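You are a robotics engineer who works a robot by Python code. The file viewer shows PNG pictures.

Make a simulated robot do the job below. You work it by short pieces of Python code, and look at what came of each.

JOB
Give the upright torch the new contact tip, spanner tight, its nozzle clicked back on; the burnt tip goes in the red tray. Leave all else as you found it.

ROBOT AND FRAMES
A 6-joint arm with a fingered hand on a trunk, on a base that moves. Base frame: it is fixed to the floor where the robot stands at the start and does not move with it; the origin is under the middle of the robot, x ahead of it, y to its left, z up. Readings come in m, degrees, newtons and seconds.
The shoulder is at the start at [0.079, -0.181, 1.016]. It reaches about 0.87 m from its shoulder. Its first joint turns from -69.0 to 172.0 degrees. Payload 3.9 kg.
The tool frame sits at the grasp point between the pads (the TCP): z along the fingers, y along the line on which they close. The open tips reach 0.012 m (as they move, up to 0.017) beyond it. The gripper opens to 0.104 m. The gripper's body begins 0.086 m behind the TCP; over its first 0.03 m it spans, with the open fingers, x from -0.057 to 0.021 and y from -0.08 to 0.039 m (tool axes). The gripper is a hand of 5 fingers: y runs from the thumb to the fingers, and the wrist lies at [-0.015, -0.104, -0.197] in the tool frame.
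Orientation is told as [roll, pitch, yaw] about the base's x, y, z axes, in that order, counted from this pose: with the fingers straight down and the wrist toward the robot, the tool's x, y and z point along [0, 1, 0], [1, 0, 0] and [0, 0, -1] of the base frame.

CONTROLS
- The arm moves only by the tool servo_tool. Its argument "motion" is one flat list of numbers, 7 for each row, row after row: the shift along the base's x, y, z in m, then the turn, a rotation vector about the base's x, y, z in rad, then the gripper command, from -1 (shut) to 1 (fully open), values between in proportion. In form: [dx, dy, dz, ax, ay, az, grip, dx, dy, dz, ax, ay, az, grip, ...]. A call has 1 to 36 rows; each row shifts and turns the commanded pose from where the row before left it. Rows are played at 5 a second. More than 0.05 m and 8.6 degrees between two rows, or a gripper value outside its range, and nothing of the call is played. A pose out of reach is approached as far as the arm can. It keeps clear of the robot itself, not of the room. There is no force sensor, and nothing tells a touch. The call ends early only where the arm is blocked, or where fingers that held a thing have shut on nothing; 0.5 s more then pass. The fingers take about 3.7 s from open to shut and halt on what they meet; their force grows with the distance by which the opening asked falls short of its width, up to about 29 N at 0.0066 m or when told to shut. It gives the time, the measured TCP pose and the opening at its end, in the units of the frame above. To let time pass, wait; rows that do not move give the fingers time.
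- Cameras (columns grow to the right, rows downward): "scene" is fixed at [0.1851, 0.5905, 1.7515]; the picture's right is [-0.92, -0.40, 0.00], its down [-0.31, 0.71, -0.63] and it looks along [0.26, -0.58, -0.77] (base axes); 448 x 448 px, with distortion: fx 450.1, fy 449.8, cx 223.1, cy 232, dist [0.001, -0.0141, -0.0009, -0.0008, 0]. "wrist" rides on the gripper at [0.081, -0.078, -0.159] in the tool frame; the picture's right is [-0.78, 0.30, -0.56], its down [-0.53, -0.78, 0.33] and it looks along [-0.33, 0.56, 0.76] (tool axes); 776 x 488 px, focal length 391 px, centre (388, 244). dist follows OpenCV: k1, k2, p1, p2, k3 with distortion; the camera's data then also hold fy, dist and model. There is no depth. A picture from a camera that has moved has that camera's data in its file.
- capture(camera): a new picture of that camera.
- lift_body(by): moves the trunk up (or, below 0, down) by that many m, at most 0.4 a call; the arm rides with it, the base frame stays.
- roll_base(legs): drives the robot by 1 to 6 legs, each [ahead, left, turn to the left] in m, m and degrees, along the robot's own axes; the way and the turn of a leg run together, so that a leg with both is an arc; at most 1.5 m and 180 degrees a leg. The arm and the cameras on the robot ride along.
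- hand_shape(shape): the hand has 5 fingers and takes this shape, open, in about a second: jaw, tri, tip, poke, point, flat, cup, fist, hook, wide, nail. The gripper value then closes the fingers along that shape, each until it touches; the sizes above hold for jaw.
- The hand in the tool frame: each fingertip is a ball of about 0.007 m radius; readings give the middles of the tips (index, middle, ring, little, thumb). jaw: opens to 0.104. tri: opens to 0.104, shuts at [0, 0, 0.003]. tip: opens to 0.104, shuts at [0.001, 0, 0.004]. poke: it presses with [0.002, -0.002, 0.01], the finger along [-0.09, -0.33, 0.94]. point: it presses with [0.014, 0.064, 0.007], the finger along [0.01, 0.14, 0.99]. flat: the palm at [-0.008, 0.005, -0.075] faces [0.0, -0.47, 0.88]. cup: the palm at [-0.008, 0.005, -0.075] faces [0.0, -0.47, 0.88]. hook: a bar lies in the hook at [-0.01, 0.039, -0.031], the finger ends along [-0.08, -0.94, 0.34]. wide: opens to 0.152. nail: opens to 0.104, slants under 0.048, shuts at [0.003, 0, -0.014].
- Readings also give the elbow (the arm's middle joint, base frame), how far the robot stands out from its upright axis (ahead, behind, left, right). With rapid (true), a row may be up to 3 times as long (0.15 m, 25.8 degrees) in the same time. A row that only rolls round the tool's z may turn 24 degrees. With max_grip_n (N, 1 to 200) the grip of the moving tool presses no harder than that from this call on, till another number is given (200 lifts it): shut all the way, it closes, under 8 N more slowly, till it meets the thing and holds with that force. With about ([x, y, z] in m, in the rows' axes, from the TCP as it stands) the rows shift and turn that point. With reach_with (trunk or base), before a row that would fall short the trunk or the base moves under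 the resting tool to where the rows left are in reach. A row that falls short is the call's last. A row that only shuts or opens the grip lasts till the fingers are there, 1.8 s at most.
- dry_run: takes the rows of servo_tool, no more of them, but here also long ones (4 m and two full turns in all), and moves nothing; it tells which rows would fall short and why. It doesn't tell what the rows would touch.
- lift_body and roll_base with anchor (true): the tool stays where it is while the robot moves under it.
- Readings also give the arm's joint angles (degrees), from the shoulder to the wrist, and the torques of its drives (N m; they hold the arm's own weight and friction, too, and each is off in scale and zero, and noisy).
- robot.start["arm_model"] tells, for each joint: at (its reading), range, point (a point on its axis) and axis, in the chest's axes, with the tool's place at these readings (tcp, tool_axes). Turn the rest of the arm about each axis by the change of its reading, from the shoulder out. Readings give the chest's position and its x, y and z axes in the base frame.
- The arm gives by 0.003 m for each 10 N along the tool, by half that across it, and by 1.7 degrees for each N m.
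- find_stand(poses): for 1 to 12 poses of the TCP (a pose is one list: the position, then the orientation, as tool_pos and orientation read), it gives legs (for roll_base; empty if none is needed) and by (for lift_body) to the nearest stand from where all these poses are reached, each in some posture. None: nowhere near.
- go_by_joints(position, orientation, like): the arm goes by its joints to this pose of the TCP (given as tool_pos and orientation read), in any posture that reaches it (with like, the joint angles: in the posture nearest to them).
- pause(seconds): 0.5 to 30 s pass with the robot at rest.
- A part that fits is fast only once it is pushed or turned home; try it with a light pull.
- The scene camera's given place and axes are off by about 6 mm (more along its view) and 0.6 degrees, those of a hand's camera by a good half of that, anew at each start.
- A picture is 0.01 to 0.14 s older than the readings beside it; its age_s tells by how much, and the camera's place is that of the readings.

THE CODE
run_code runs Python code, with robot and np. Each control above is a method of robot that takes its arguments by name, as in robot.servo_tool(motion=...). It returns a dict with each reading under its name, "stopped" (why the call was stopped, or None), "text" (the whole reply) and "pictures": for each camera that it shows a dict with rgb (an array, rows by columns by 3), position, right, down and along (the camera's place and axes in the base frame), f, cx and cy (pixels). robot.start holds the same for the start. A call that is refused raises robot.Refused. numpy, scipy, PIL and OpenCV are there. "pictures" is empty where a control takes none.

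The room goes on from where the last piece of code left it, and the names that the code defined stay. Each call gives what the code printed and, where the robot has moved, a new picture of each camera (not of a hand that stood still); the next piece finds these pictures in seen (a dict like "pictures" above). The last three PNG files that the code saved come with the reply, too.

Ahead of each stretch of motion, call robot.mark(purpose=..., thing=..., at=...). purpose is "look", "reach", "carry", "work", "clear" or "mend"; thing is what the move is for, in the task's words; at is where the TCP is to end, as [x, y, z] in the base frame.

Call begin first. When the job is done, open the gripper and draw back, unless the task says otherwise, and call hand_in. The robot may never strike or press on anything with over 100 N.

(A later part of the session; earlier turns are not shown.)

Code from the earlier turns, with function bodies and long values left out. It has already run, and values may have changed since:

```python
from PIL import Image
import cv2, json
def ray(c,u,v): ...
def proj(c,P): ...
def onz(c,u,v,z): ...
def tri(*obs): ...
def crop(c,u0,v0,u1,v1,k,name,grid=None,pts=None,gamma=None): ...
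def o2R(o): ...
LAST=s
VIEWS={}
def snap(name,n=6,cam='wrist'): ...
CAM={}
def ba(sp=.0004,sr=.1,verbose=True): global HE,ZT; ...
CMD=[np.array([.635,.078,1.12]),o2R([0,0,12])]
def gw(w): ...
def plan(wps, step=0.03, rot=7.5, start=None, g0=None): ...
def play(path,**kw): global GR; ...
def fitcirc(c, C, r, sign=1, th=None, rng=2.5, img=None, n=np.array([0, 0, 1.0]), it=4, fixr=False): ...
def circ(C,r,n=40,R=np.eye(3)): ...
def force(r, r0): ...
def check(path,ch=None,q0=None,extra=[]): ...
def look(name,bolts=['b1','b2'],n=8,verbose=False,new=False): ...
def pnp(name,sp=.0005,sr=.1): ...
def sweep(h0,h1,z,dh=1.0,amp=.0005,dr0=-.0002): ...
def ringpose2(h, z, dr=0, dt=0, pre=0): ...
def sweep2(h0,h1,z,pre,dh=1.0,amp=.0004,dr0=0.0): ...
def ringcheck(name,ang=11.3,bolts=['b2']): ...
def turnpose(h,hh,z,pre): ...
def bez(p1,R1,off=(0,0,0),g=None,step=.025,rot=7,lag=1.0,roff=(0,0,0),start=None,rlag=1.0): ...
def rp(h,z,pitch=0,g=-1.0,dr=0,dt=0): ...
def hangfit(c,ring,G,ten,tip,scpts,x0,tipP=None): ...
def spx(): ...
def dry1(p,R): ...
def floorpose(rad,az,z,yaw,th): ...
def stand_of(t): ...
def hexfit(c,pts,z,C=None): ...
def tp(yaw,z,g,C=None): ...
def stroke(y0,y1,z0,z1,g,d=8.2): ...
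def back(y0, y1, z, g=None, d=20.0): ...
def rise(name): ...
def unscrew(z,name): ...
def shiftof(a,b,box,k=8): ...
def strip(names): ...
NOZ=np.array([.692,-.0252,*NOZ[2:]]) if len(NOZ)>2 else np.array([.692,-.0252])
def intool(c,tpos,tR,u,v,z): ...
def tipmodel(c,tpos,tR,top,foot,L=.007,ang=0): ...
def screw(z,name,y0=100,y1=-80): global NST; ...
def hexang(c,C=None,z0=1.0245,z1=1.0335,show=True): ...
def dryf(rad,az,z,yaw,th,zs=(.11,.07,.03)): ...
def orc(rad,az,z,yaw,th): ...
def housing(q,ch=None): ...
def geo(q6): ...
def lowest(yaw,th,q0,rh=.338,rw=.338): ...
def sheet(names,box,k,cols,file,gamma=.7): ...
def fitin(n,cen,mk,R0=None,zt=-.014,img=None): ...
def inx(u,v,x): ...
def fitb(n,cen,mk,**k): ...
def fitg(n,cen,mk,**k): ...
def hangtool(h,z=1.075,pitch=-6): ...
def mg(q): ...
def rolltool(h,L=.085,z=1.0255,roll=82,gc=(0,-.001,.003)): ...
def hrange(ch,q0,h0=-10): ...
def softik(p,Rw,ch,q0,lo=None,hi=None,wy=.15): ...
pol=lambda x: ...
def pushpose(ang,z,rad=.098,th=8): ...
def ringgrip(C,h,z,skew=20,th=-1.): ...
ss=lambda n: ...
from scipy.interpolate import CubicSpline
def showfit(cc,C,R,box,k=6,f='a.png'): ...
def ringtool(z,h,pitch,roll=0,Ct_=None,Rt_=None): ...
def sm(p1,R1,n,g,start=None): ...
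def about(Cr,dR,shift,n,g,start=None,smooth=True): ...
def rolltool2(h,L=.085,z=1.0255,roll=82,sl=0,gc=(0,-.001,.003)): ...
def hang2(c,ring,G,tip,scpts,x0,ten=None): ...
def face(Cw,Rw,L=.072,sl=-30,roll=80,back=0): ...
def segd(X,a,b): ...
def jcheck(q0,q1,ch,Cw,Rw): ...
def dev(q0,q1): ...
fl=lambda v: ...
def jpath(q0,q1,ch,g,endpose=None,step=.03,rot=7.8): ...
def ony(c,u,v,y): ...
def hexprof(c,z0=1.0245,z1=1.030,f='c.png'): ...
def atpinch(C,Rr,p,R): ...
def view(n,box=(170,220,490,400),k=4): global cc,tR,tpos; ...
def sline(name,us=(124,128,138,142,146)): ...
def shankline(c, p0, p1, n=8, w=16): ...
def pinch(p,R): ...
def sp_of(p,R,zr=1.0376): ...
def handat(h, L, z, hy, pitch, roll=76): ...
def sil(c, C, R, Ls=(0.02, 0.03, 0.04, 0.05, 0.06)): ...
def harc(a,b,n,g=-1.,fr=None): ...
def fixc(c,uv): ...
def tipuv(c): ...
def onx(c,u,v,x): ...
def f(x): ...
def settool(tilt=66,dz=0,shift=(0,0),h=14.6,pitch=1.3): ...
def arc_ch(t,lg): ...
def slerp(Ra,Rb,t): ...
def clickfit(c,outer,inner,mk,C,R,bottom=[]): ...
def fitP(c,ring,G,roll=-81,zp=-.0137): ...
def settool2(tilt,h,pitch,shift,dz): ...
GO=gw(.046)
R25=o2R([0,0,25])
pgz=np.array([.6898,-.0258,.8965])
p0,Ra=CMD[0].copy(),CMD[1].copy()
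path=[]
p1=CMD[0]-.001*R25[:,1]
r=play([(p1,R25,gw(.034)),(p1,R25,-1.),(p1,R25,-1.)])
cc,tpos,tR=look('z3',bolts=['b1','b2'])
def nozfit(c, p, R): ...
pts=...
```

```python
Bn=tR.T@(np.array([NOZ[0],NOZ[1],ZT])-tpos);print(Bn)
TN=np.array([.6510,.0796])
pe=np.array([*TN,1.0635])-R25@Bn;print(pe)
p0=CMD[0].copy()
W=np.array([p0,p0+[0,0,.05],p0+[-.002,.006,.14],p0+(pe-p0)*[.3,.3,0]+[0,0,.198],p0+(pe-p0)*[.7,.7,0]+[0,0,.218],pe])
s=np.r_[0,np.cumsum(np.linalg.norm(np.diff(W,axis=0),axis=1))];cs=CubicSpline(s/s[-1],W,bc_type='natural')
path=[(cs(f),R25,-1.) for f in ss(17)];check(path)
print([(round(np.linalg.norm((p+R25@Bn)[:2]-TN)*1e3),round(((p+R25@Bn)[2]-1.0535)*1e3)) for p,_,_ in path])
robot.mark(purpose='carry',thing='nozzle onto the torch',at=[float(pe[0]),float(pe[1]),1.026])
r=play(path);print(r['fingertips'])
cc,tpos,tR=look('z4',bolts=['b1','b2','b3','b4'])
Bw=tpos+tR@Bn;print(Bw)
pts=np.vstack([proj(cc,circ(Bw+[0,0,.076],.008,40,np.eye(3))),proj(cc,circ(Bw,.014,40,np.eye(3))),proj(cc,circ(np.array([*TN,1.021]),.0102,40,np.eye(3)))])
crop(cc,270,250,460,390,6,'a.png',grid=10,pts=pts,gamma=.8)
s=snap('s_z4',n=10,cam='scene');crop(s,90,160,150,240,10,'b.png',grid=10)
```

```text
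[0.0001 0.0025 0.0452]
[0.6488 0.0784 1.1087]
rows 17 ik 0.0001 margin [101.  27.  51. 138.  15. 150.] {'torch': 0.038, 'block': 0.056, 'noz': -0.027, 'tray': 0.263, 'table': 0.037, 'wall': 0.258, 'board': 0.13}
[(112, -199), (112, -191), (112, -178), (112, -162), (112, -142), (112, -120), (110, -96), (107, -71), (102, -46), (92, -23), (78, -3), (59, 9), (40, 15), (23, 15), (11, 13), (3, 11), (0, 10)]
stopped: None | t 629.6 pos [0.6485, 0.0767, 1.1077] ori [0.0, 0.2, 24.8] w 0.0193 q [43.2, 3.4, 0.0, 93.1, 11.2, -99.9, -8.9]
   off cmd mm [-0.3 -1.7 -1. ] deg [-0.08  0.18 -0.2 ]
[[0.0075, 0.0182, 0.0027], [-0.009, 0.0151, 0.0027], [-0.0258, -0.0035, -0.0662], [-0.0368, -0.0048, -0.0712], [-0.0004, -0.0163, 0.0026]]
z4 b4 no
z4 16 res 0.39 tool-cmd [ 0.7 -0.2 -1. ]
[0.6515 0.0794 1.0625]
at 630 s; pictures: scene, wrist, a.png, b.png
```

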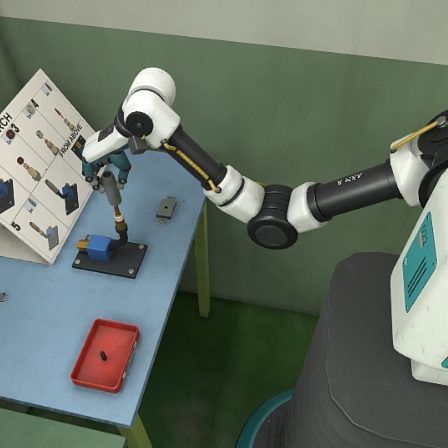

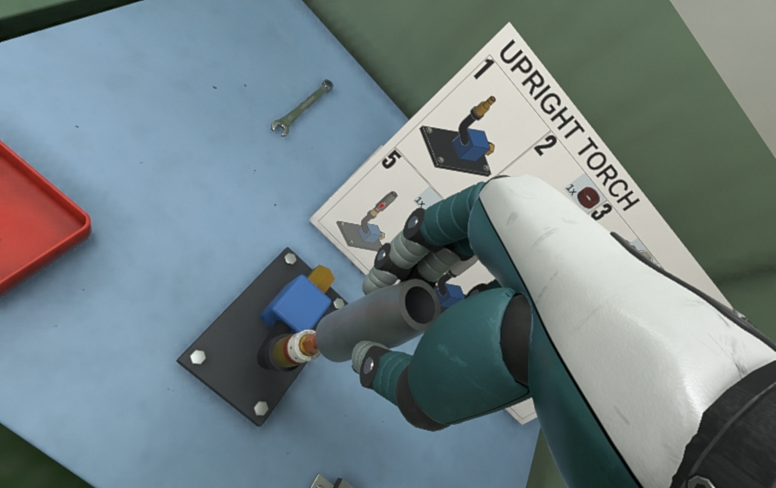

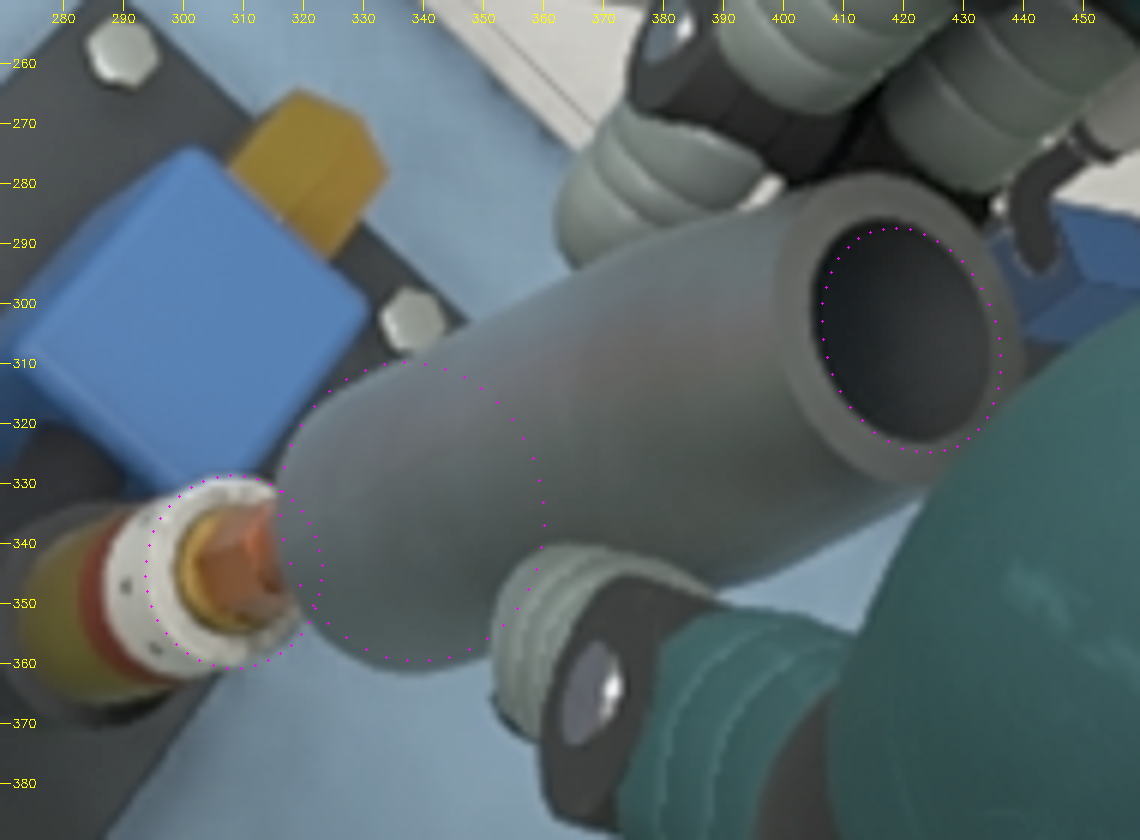

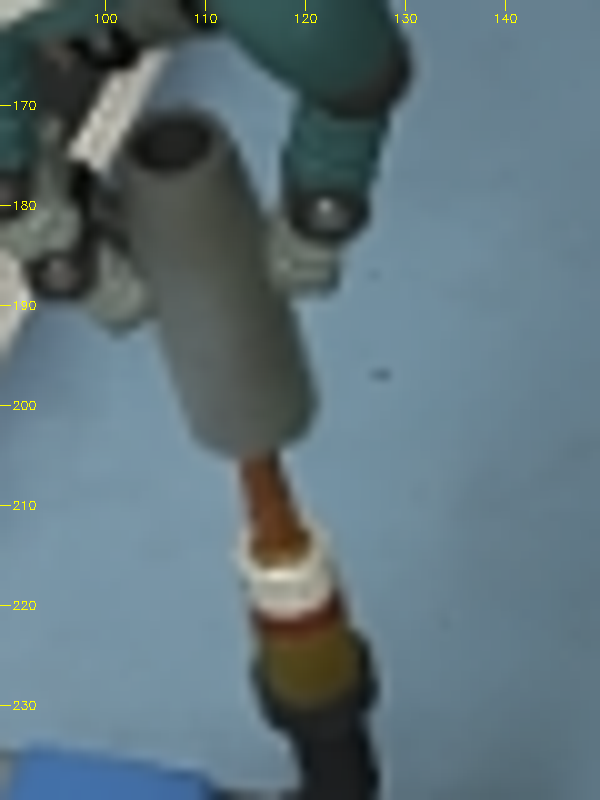

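```python
r0=LAST
p1=CMD[0]+[0,.0006,-.0375]
r=play(sm(p1,R25,7,-1.));print(force(r,r0))
def nview(n):
    global cc,tpos,tR,Bw
    cc,tpos,tR=look(n,bolts=['b1','b2','b3','b4'])
    Bw=tpos+tR@Bn;print(Bw)
    pts=np.vstack([proj(cc,circ(Bw+[0,0,.076],.008,40,np.eye(3))),proj(cc,circ(Bw,.014,40,np.eye(3))),proj(cc,circ(np.array([*TN,.981]),.0102,40,np.eye(3)))])
    crop(cc,270,250,460,390,6,'a.png',grid=10,pts=pts,gamma=.8)
    s=snap('s_'+n,n=10,cam='scene');crop(s,90,170,150,250,10,'b.png',grid=10)
nview('z5')
```

```text
stopped: None | t 631.3 pos [0.6495, 0.0779, 1.0701] ori [0.0, 0.2, 24.9] w 0.0194 q [39.3, 3.3, 0.0, 91.9, 11.0, -95.0, -9.7]
   off cmd mm [ 0.7 -1.1 -1.1] deg [-0.08  0.18 -0.1 ]
[-1.2 -0.1  0.9]
z5 b4 no
z5 14 res 0.26 tool-cmd [ 0.8  0.2 -1.2]
[0.6517 0.0804 1.0248]
at 631 s; pictures: scene, wrist, a.png, b.png
```

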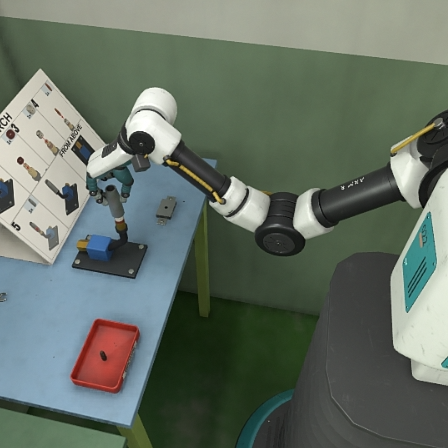

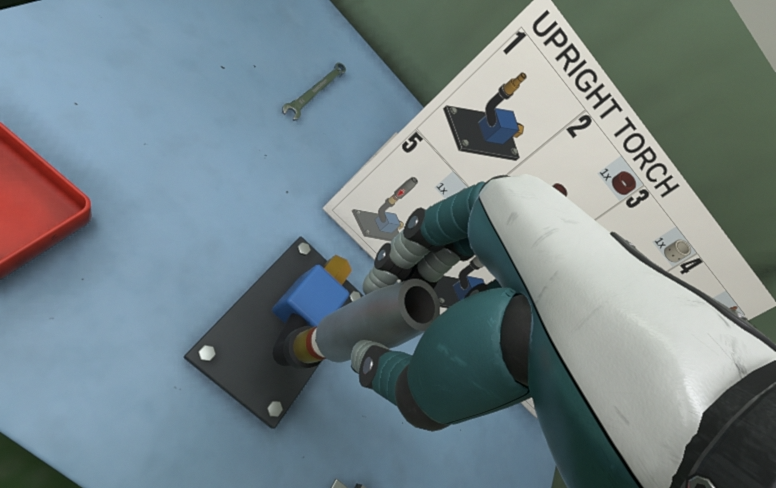

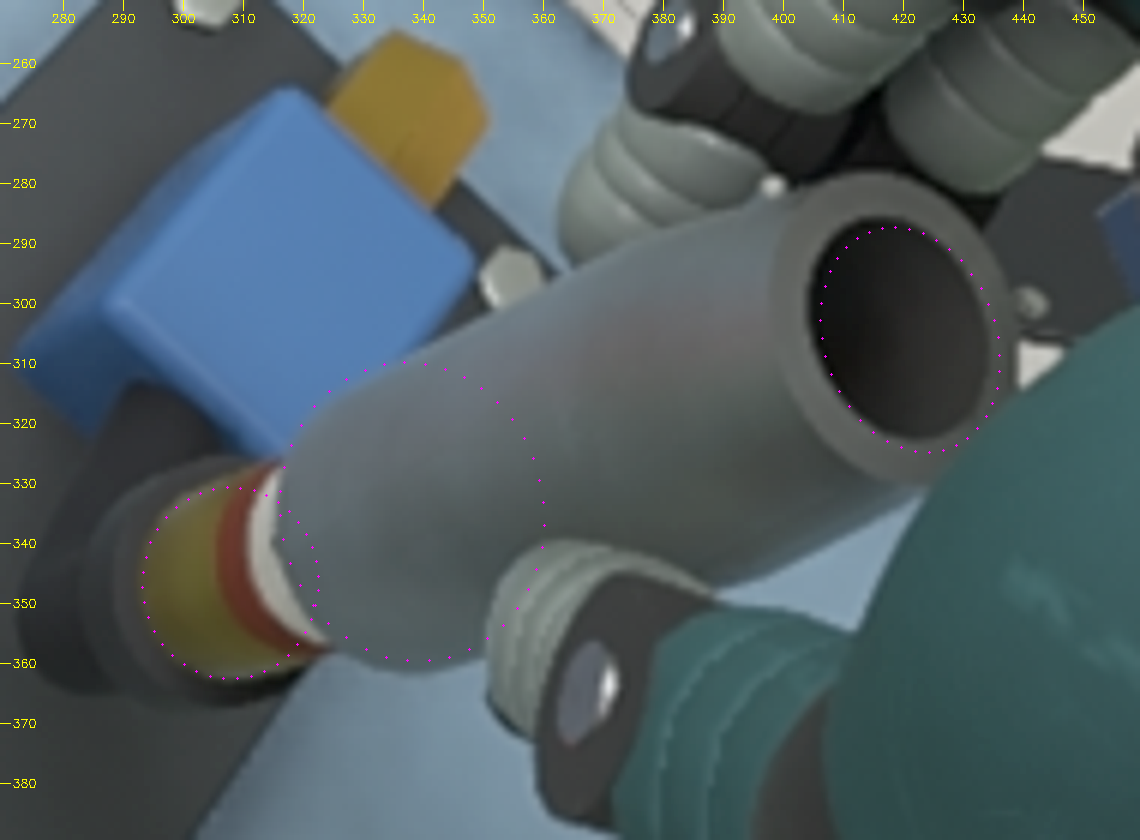

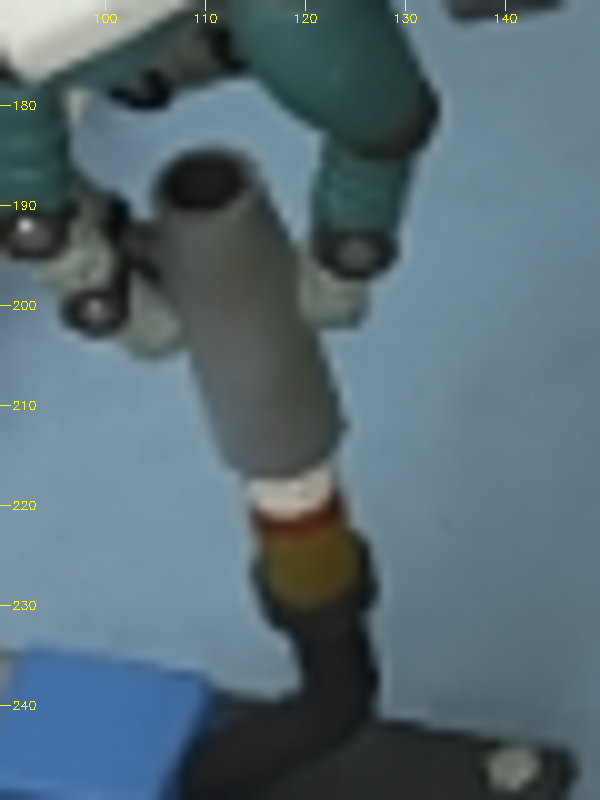

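```python
r0=LAST
p1=CMD[0]+[-.0004,-.0003,-.002]
r=play(plan([(p1,R25,-1.),(p1-[0,0,.008],R25,-1.,.002),(p1-[0,0,.016],R25,-1.,.004)]));F=force(r,r0);print(F)
if F[2]<4:
    r=play(plan([(p1-[0,0,.033],R25,-1.,.0045)]));print(force(r,r0))
nview('z6')
```

```text
stopped: None | t 633.1 pos [0.6492, 0.0793, 1.0515] ori [0.0, 0.2, 24.9] w 0.0194 q [37.6, 3.2, 0.0, 91.2, 10.9, -92.5, -10.1]
   off cmd mm [ 0.8  0.6 -1.7] deg [-0.08  0.18 -0.1 ]
[ 0.2  0.2 -0.3]
stopped: None | t 634.2 pos [0.649, 0.0777, 1.0349] ori [0.0, 0.2, 24.9] w 0.0194 q [36.2, 3.3, 0.0, 90.2, 10.9, -90.1, -10.5]
   off cmd mm [ 0.6 -1.  -1.3] deg [-0.08  0.18 -0.1 ]
[ 0.8  0.5 -0.5]
z6 b3 no
z6 b4 no
z6 13 res 0.24 tool-cmd [ 1.3  0.  -0.3]
[0.6518 0.08   0.9907]
at 634 s; pictures: scene, wrist, a.png, b.png
```

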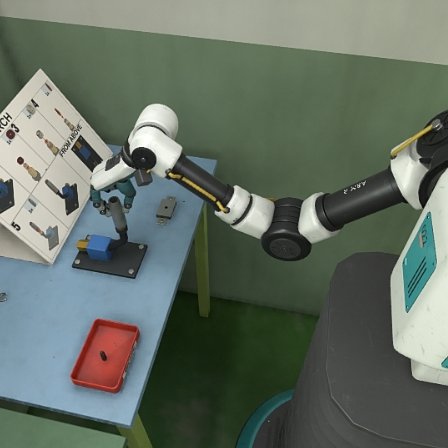

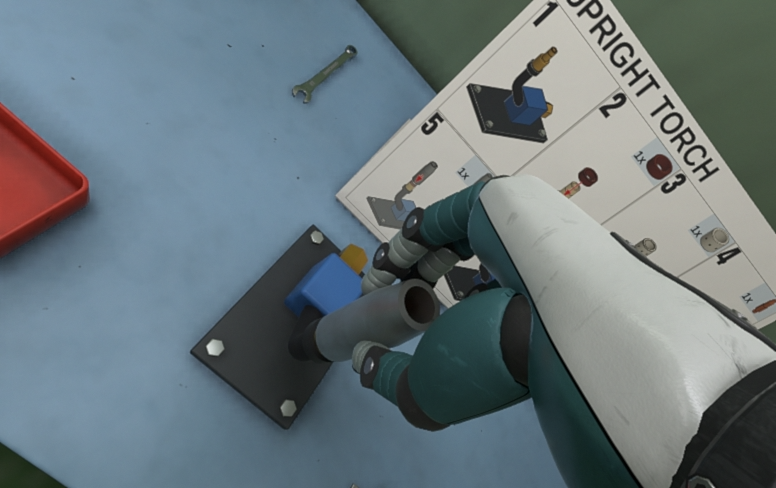

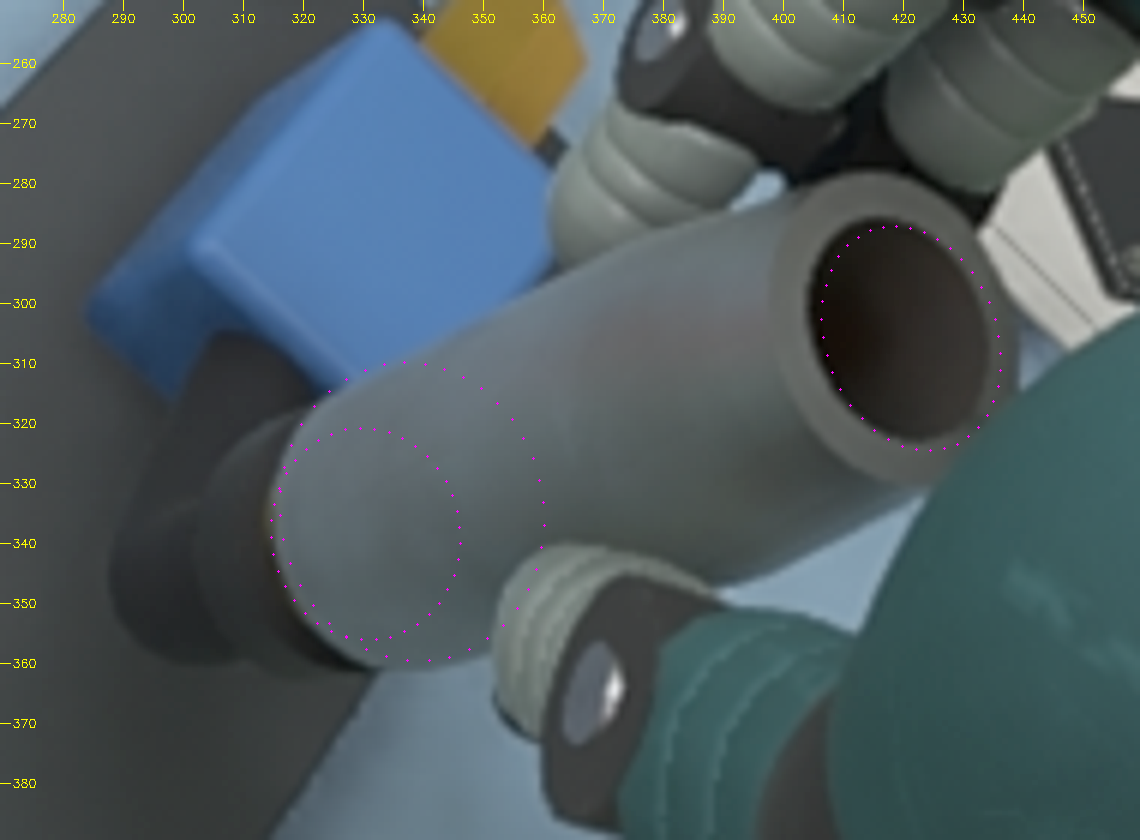

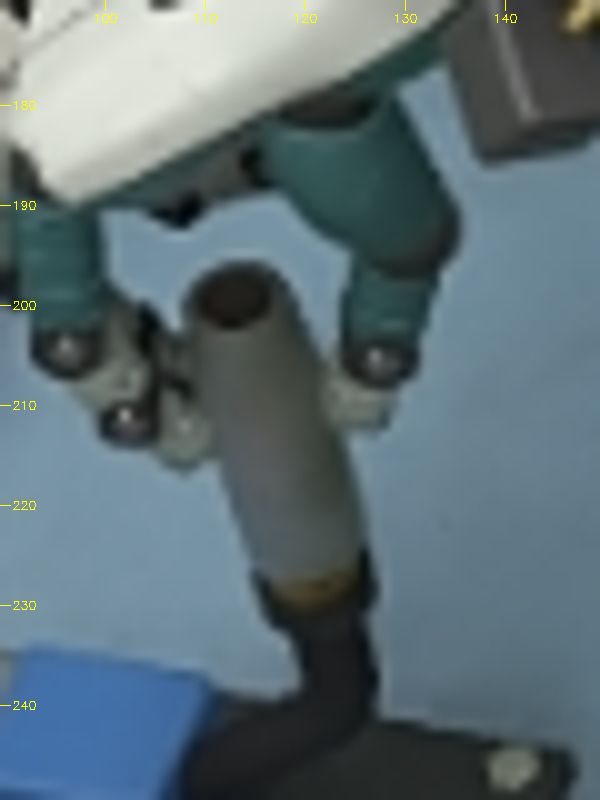

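```python
r0=LAST
p1=CMD[0]+[-.0003,0,-.015]
robot.mark(purpose='work',thing='nozzle (press until it clicks)',at=fl(p1+[0,0,.004]))
r=play(plan([(p1,R25,-1.,.002)]));print(force(r,r0),r['fingertips'])
nview('z7')
def mouth(c,z):
    C,rr,e=fitcirc(c,[TN[0],TN[1],z],.008,sign=1,rng=4,img=c['flt']@[0,.4,.6]);uv=proj(c,C);o,d=ray(c,*uv)
    t=np.linalg.lstsq(d[:2,None],TN-o[:2],rcond=None)[0][0];return uv.round(2),(o+t*d).round(4),round(rr,4)
print(mouth(cc,1.058),mouth(CAM['W4'],1.057) if 'W4' in CAM else None)
```

```text
stopped: None | t 636.0 pos [0.6501, 0.0778, 1.0262] ori [-0.1, -0.3, 25.0] w 0.0197 q [35.2, 3.3, 0.0, 89.5, 10.9, -88.1, -10.8]
   off cmd mm [ 2.  -0.9  5. ] deg [ 0.04 -0.31 -0.  ]
[ 0.6 -1.4  7.7] [[0.009, 0.0167, 0.0034], [-0.009, 0.0151, 0.0027], [-0.0258, -0.0035, -0.0662], [-0.0368, -0.0048, -0.0712], [0.0006, -0.0166, 0.0016]]
z7 b3 no
z7 b4 no
z7 12 res 0.5 tool-cmd [ 2.1 -0.4  3.9]
[0.6525 0.0795 0.9799]
(array([421.34, 306.03]), array([0.6511, 0.0798, 1.0568]), np.float64(0.0079)) (array([421.16, 310.11]), array([0.651 , 0.0797, 1.0567]), np.float64(0.008))
at 636 s; pictures: scene, wrist, a.png, b.png
```

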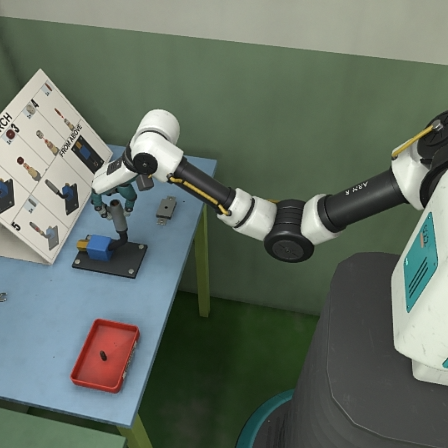

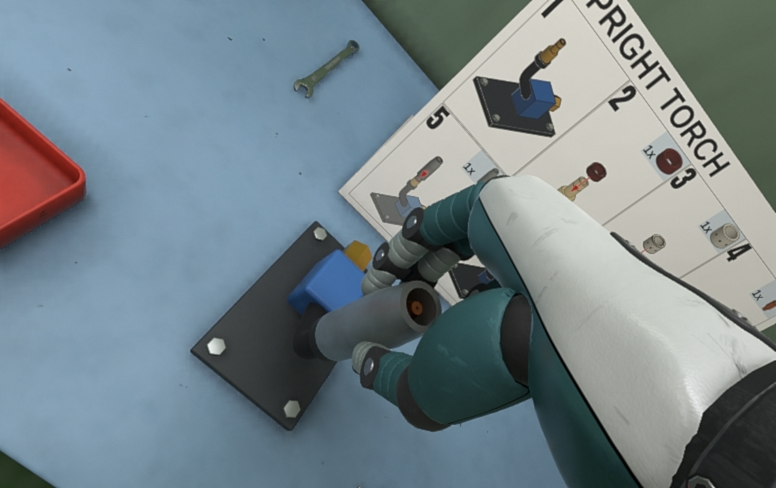

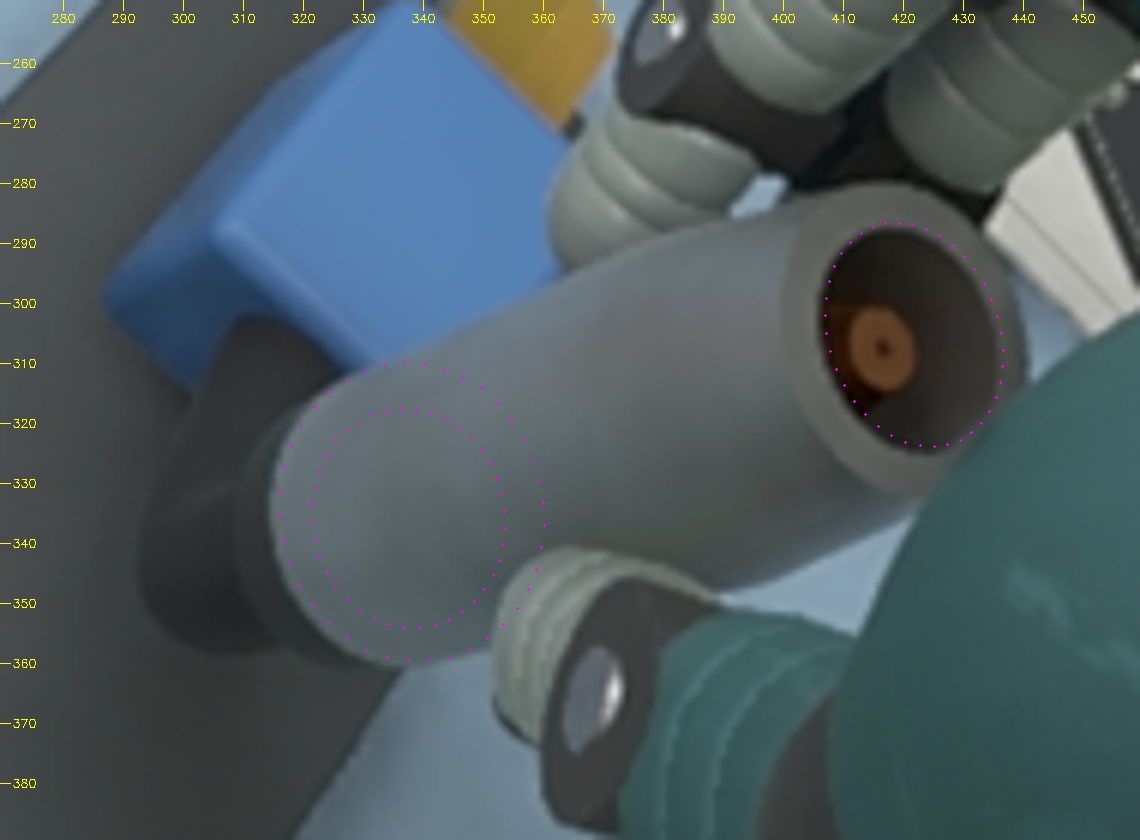

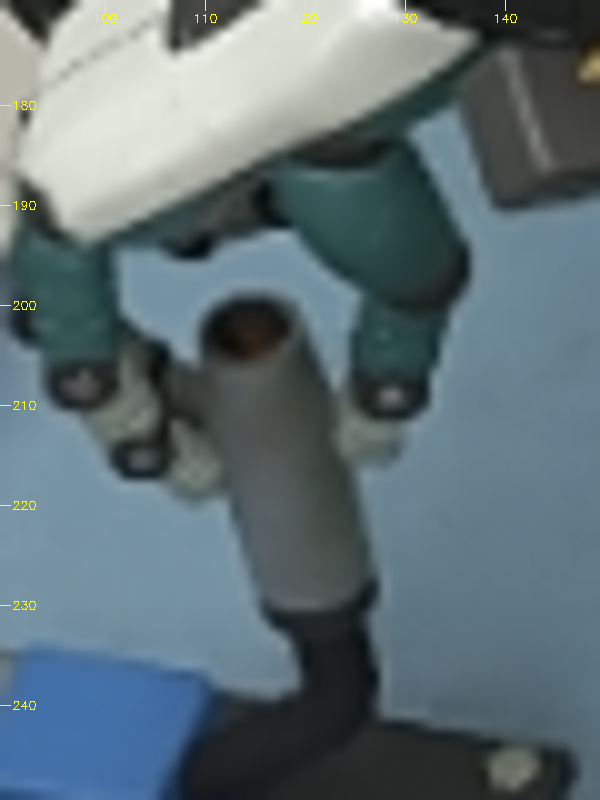

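```python
pz=CMD[0].copy()
r=play(plan([(pz-[0,0,.004],R25,-1.,.002)]));print('press',force(r,r0))
r=play(plan([(pz+[0,0,.0085],R25,-1.,.0025)]));print('pull',force(r,r0))
nview('z8');print(mouth(cc,1.058))
```

```text
stopped: None | t 636.9 pos [0.6484, 0.0772, 1.024] ori [-0.1, -0.5, 24.9] w 0.0204 q [35.1, 3.3, 0.0, 89.4, 10.9, -87.6, -10.8]
   off cmd mm [ 0.3 -1.5  6.8] deg [ 0.12 -0.5  -0.1 ]
press [-1.4 -1.4 13.5]
stopped: None | t 638.2 pos [0.6483, 0.0777, 1.0256] ori [0.1, 0.3, 25.0] w 0.0207 q [35.3, 3.2, 0.0, 89.9, 10.9, -89.1, -10.7]
   off cmd mm [ 0.2 -1.  -4.1] deg [-0.04  0.31 -0.  ]
pull [ 2.3 -1.2 -5.4]
z8 b3 no
z8 b4 no
z8 14 res 0.35 tool-cmd [ 1.2  0.1 -4.2]
[0.6513 0.08   0.9803]
(array([422.06, 306.65]), array([0.651 , 0.0797, 1.0566]), np.float64(0.008))
at 638 s; pictures: scene, wrist, a.png, b.png
```

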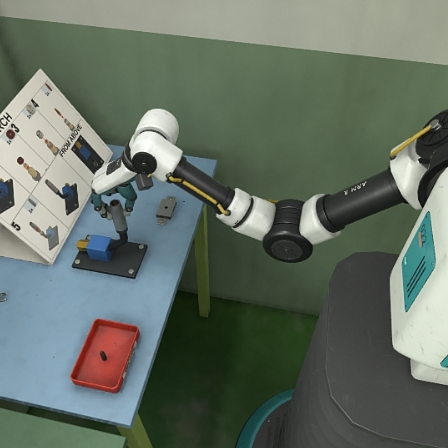

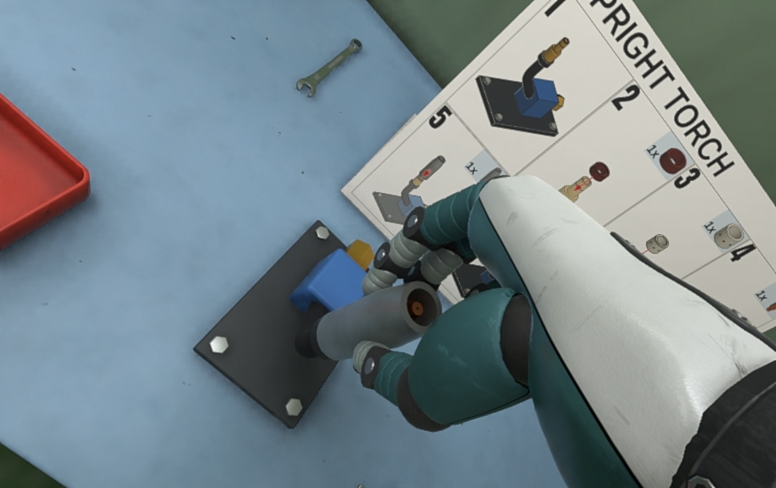

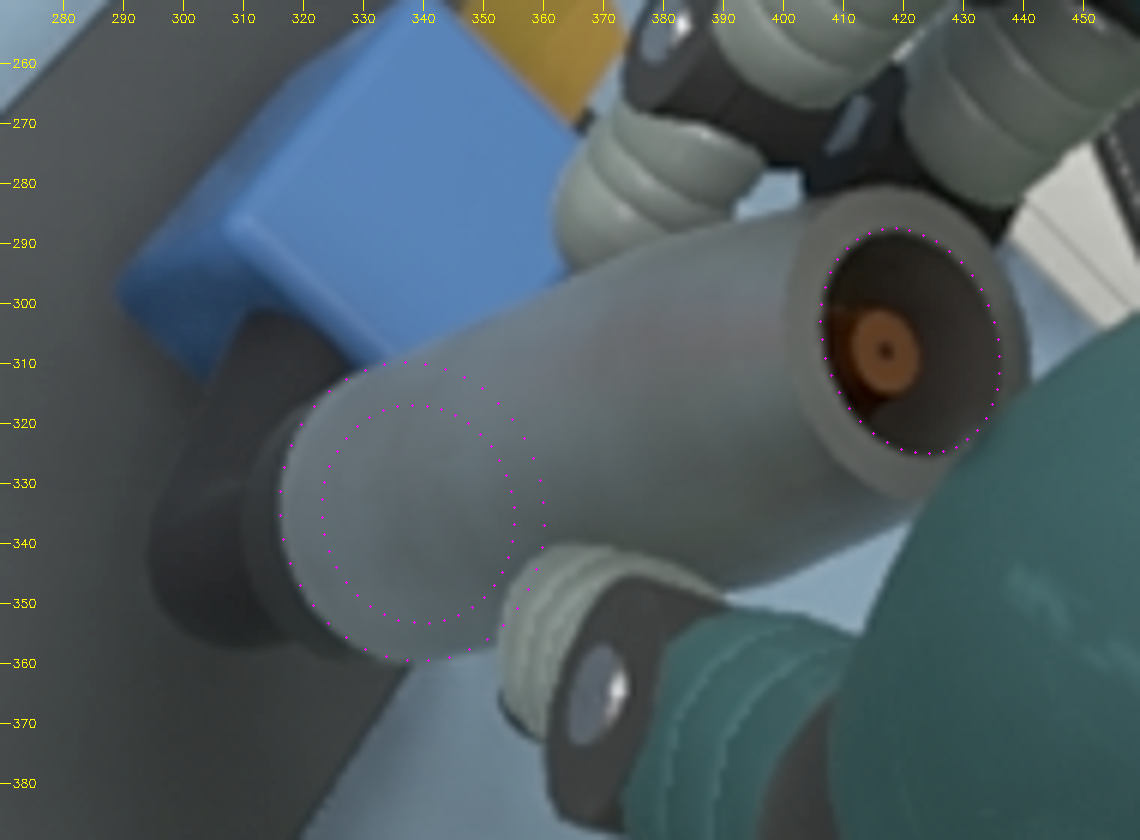

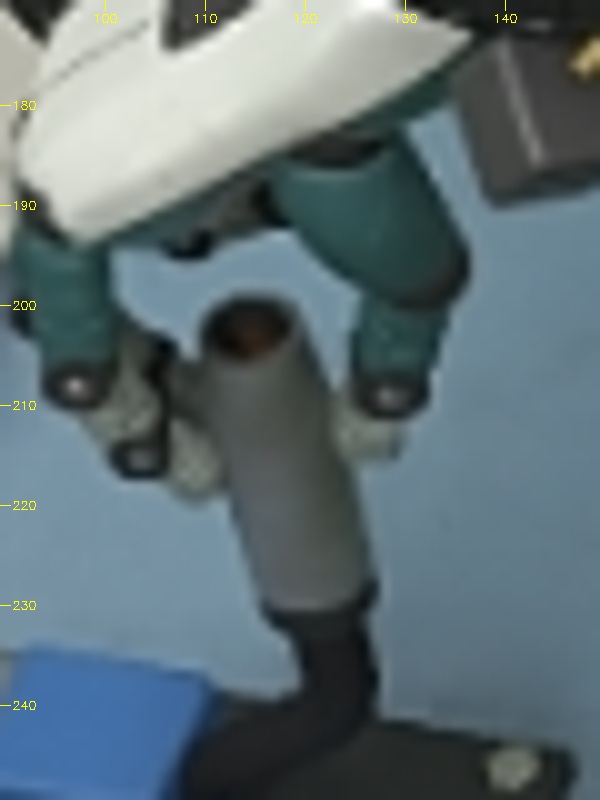

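```python
pn=CMD[0]-[0,0,.004]
pe=np.array([.60,-.03,1.19]);Re=o2R([0,-20,25])
path=[(pn,R25,-1.),(pn,R25,GO)]+plan([(pn+[0,0,.055],R25,GO,.014)],start=(pn,R25))
path+=bez(pe,Re,off=[.008,.018,.02],g=1.,step=.025,start=path[-1][:2]);check(path)
robot.mark(purpose='clear',thing='nozzle',at=fl(pe))
r=play(path)
cc,tpos,tR=look('z9',bolts=['b1','b2','b3','b4']);print(mouth(cc,1.057))
s=snap('s_end',n=12,cam='scene')
a=VIEWS['S']['rgb'][60:440,0:240];b=s['rgb'][60:440,0:240]
Image.fromarray(cv2.resize(np.hstack([a,b]),None,fx=3,fy=3,interpolation=cv2.INTER_CUBIC)).save('cmp.png')
```

```text
rows 14 ik 0.0002 margin [ 90.  27.  22. 117.  16. 159.] {'torch': -0.023, 'block': 0.097, 'noz': 0.132, 'tray': 0.219, 'table': 0.164, 'wall': 0.214, 'board': 0.209}
stopped: None | t 643.1 pos [0.6007, -0.0316, 1.1873] ori [0.0, -19.7, 25.1] w 0.1021 q [24.6, 42.9, 0.0, 121.7, 46.0, -79.5, 12.2]
   off cmd mm [ 0.7 -1.6 -2.7] deg [-0.13  0.27  0.1 ]
z9 b3 no
z9 b4 no
z9 12 res 0.34 tool-cmd [ 0.6 -1.5 -1.4]
(array([207.51, 263.43]), array([0.6509, 0.0797, 1.0568]), np.float64(0.0078))
at 643 s; pictures: scene, wrist, cmp.png
```

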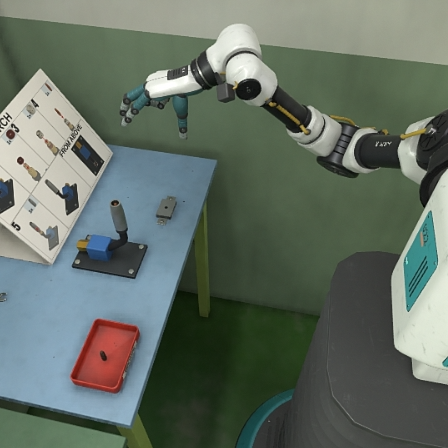

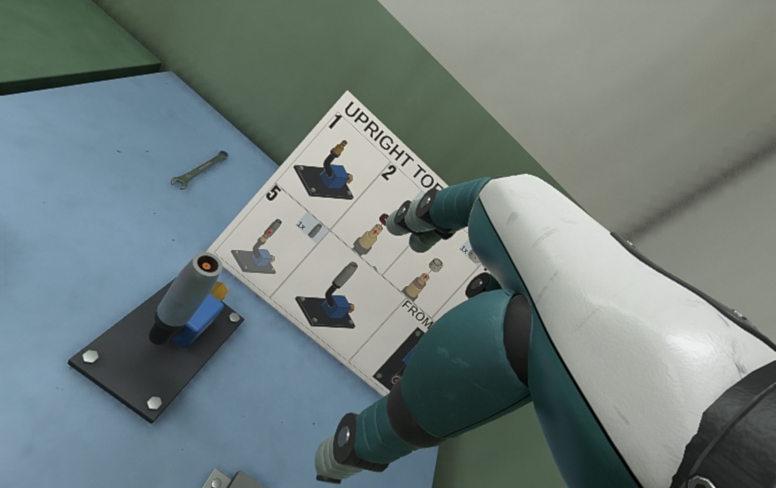

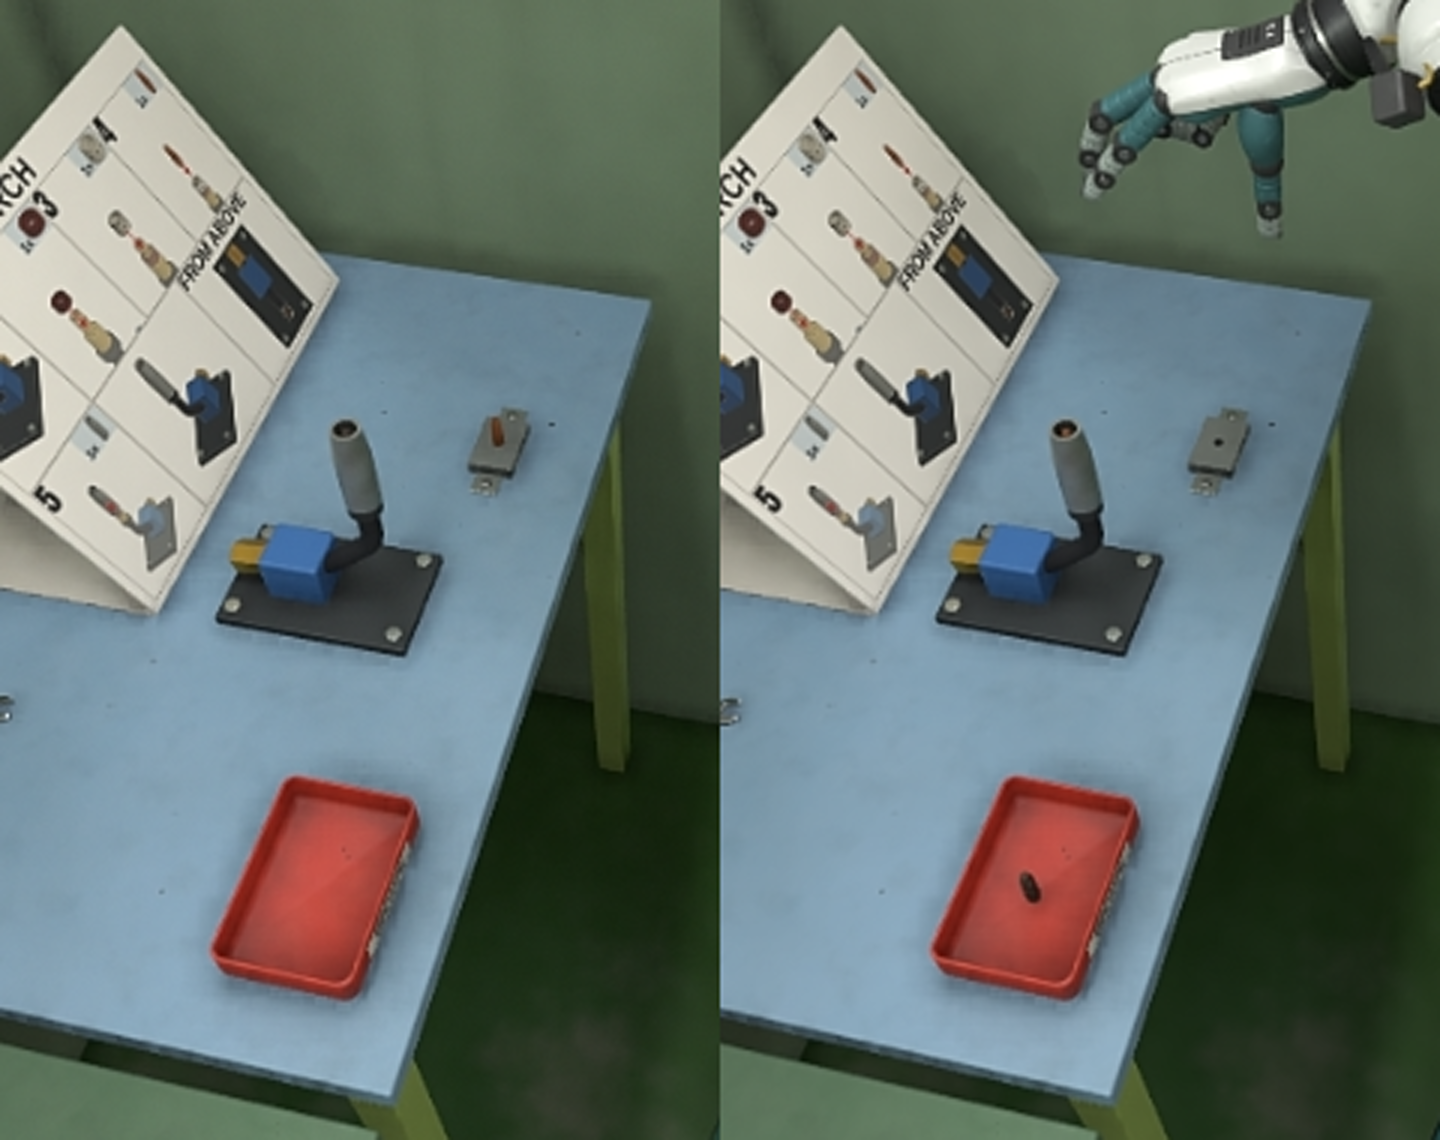

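Request:
hand_in()

```text
Handed in.
```

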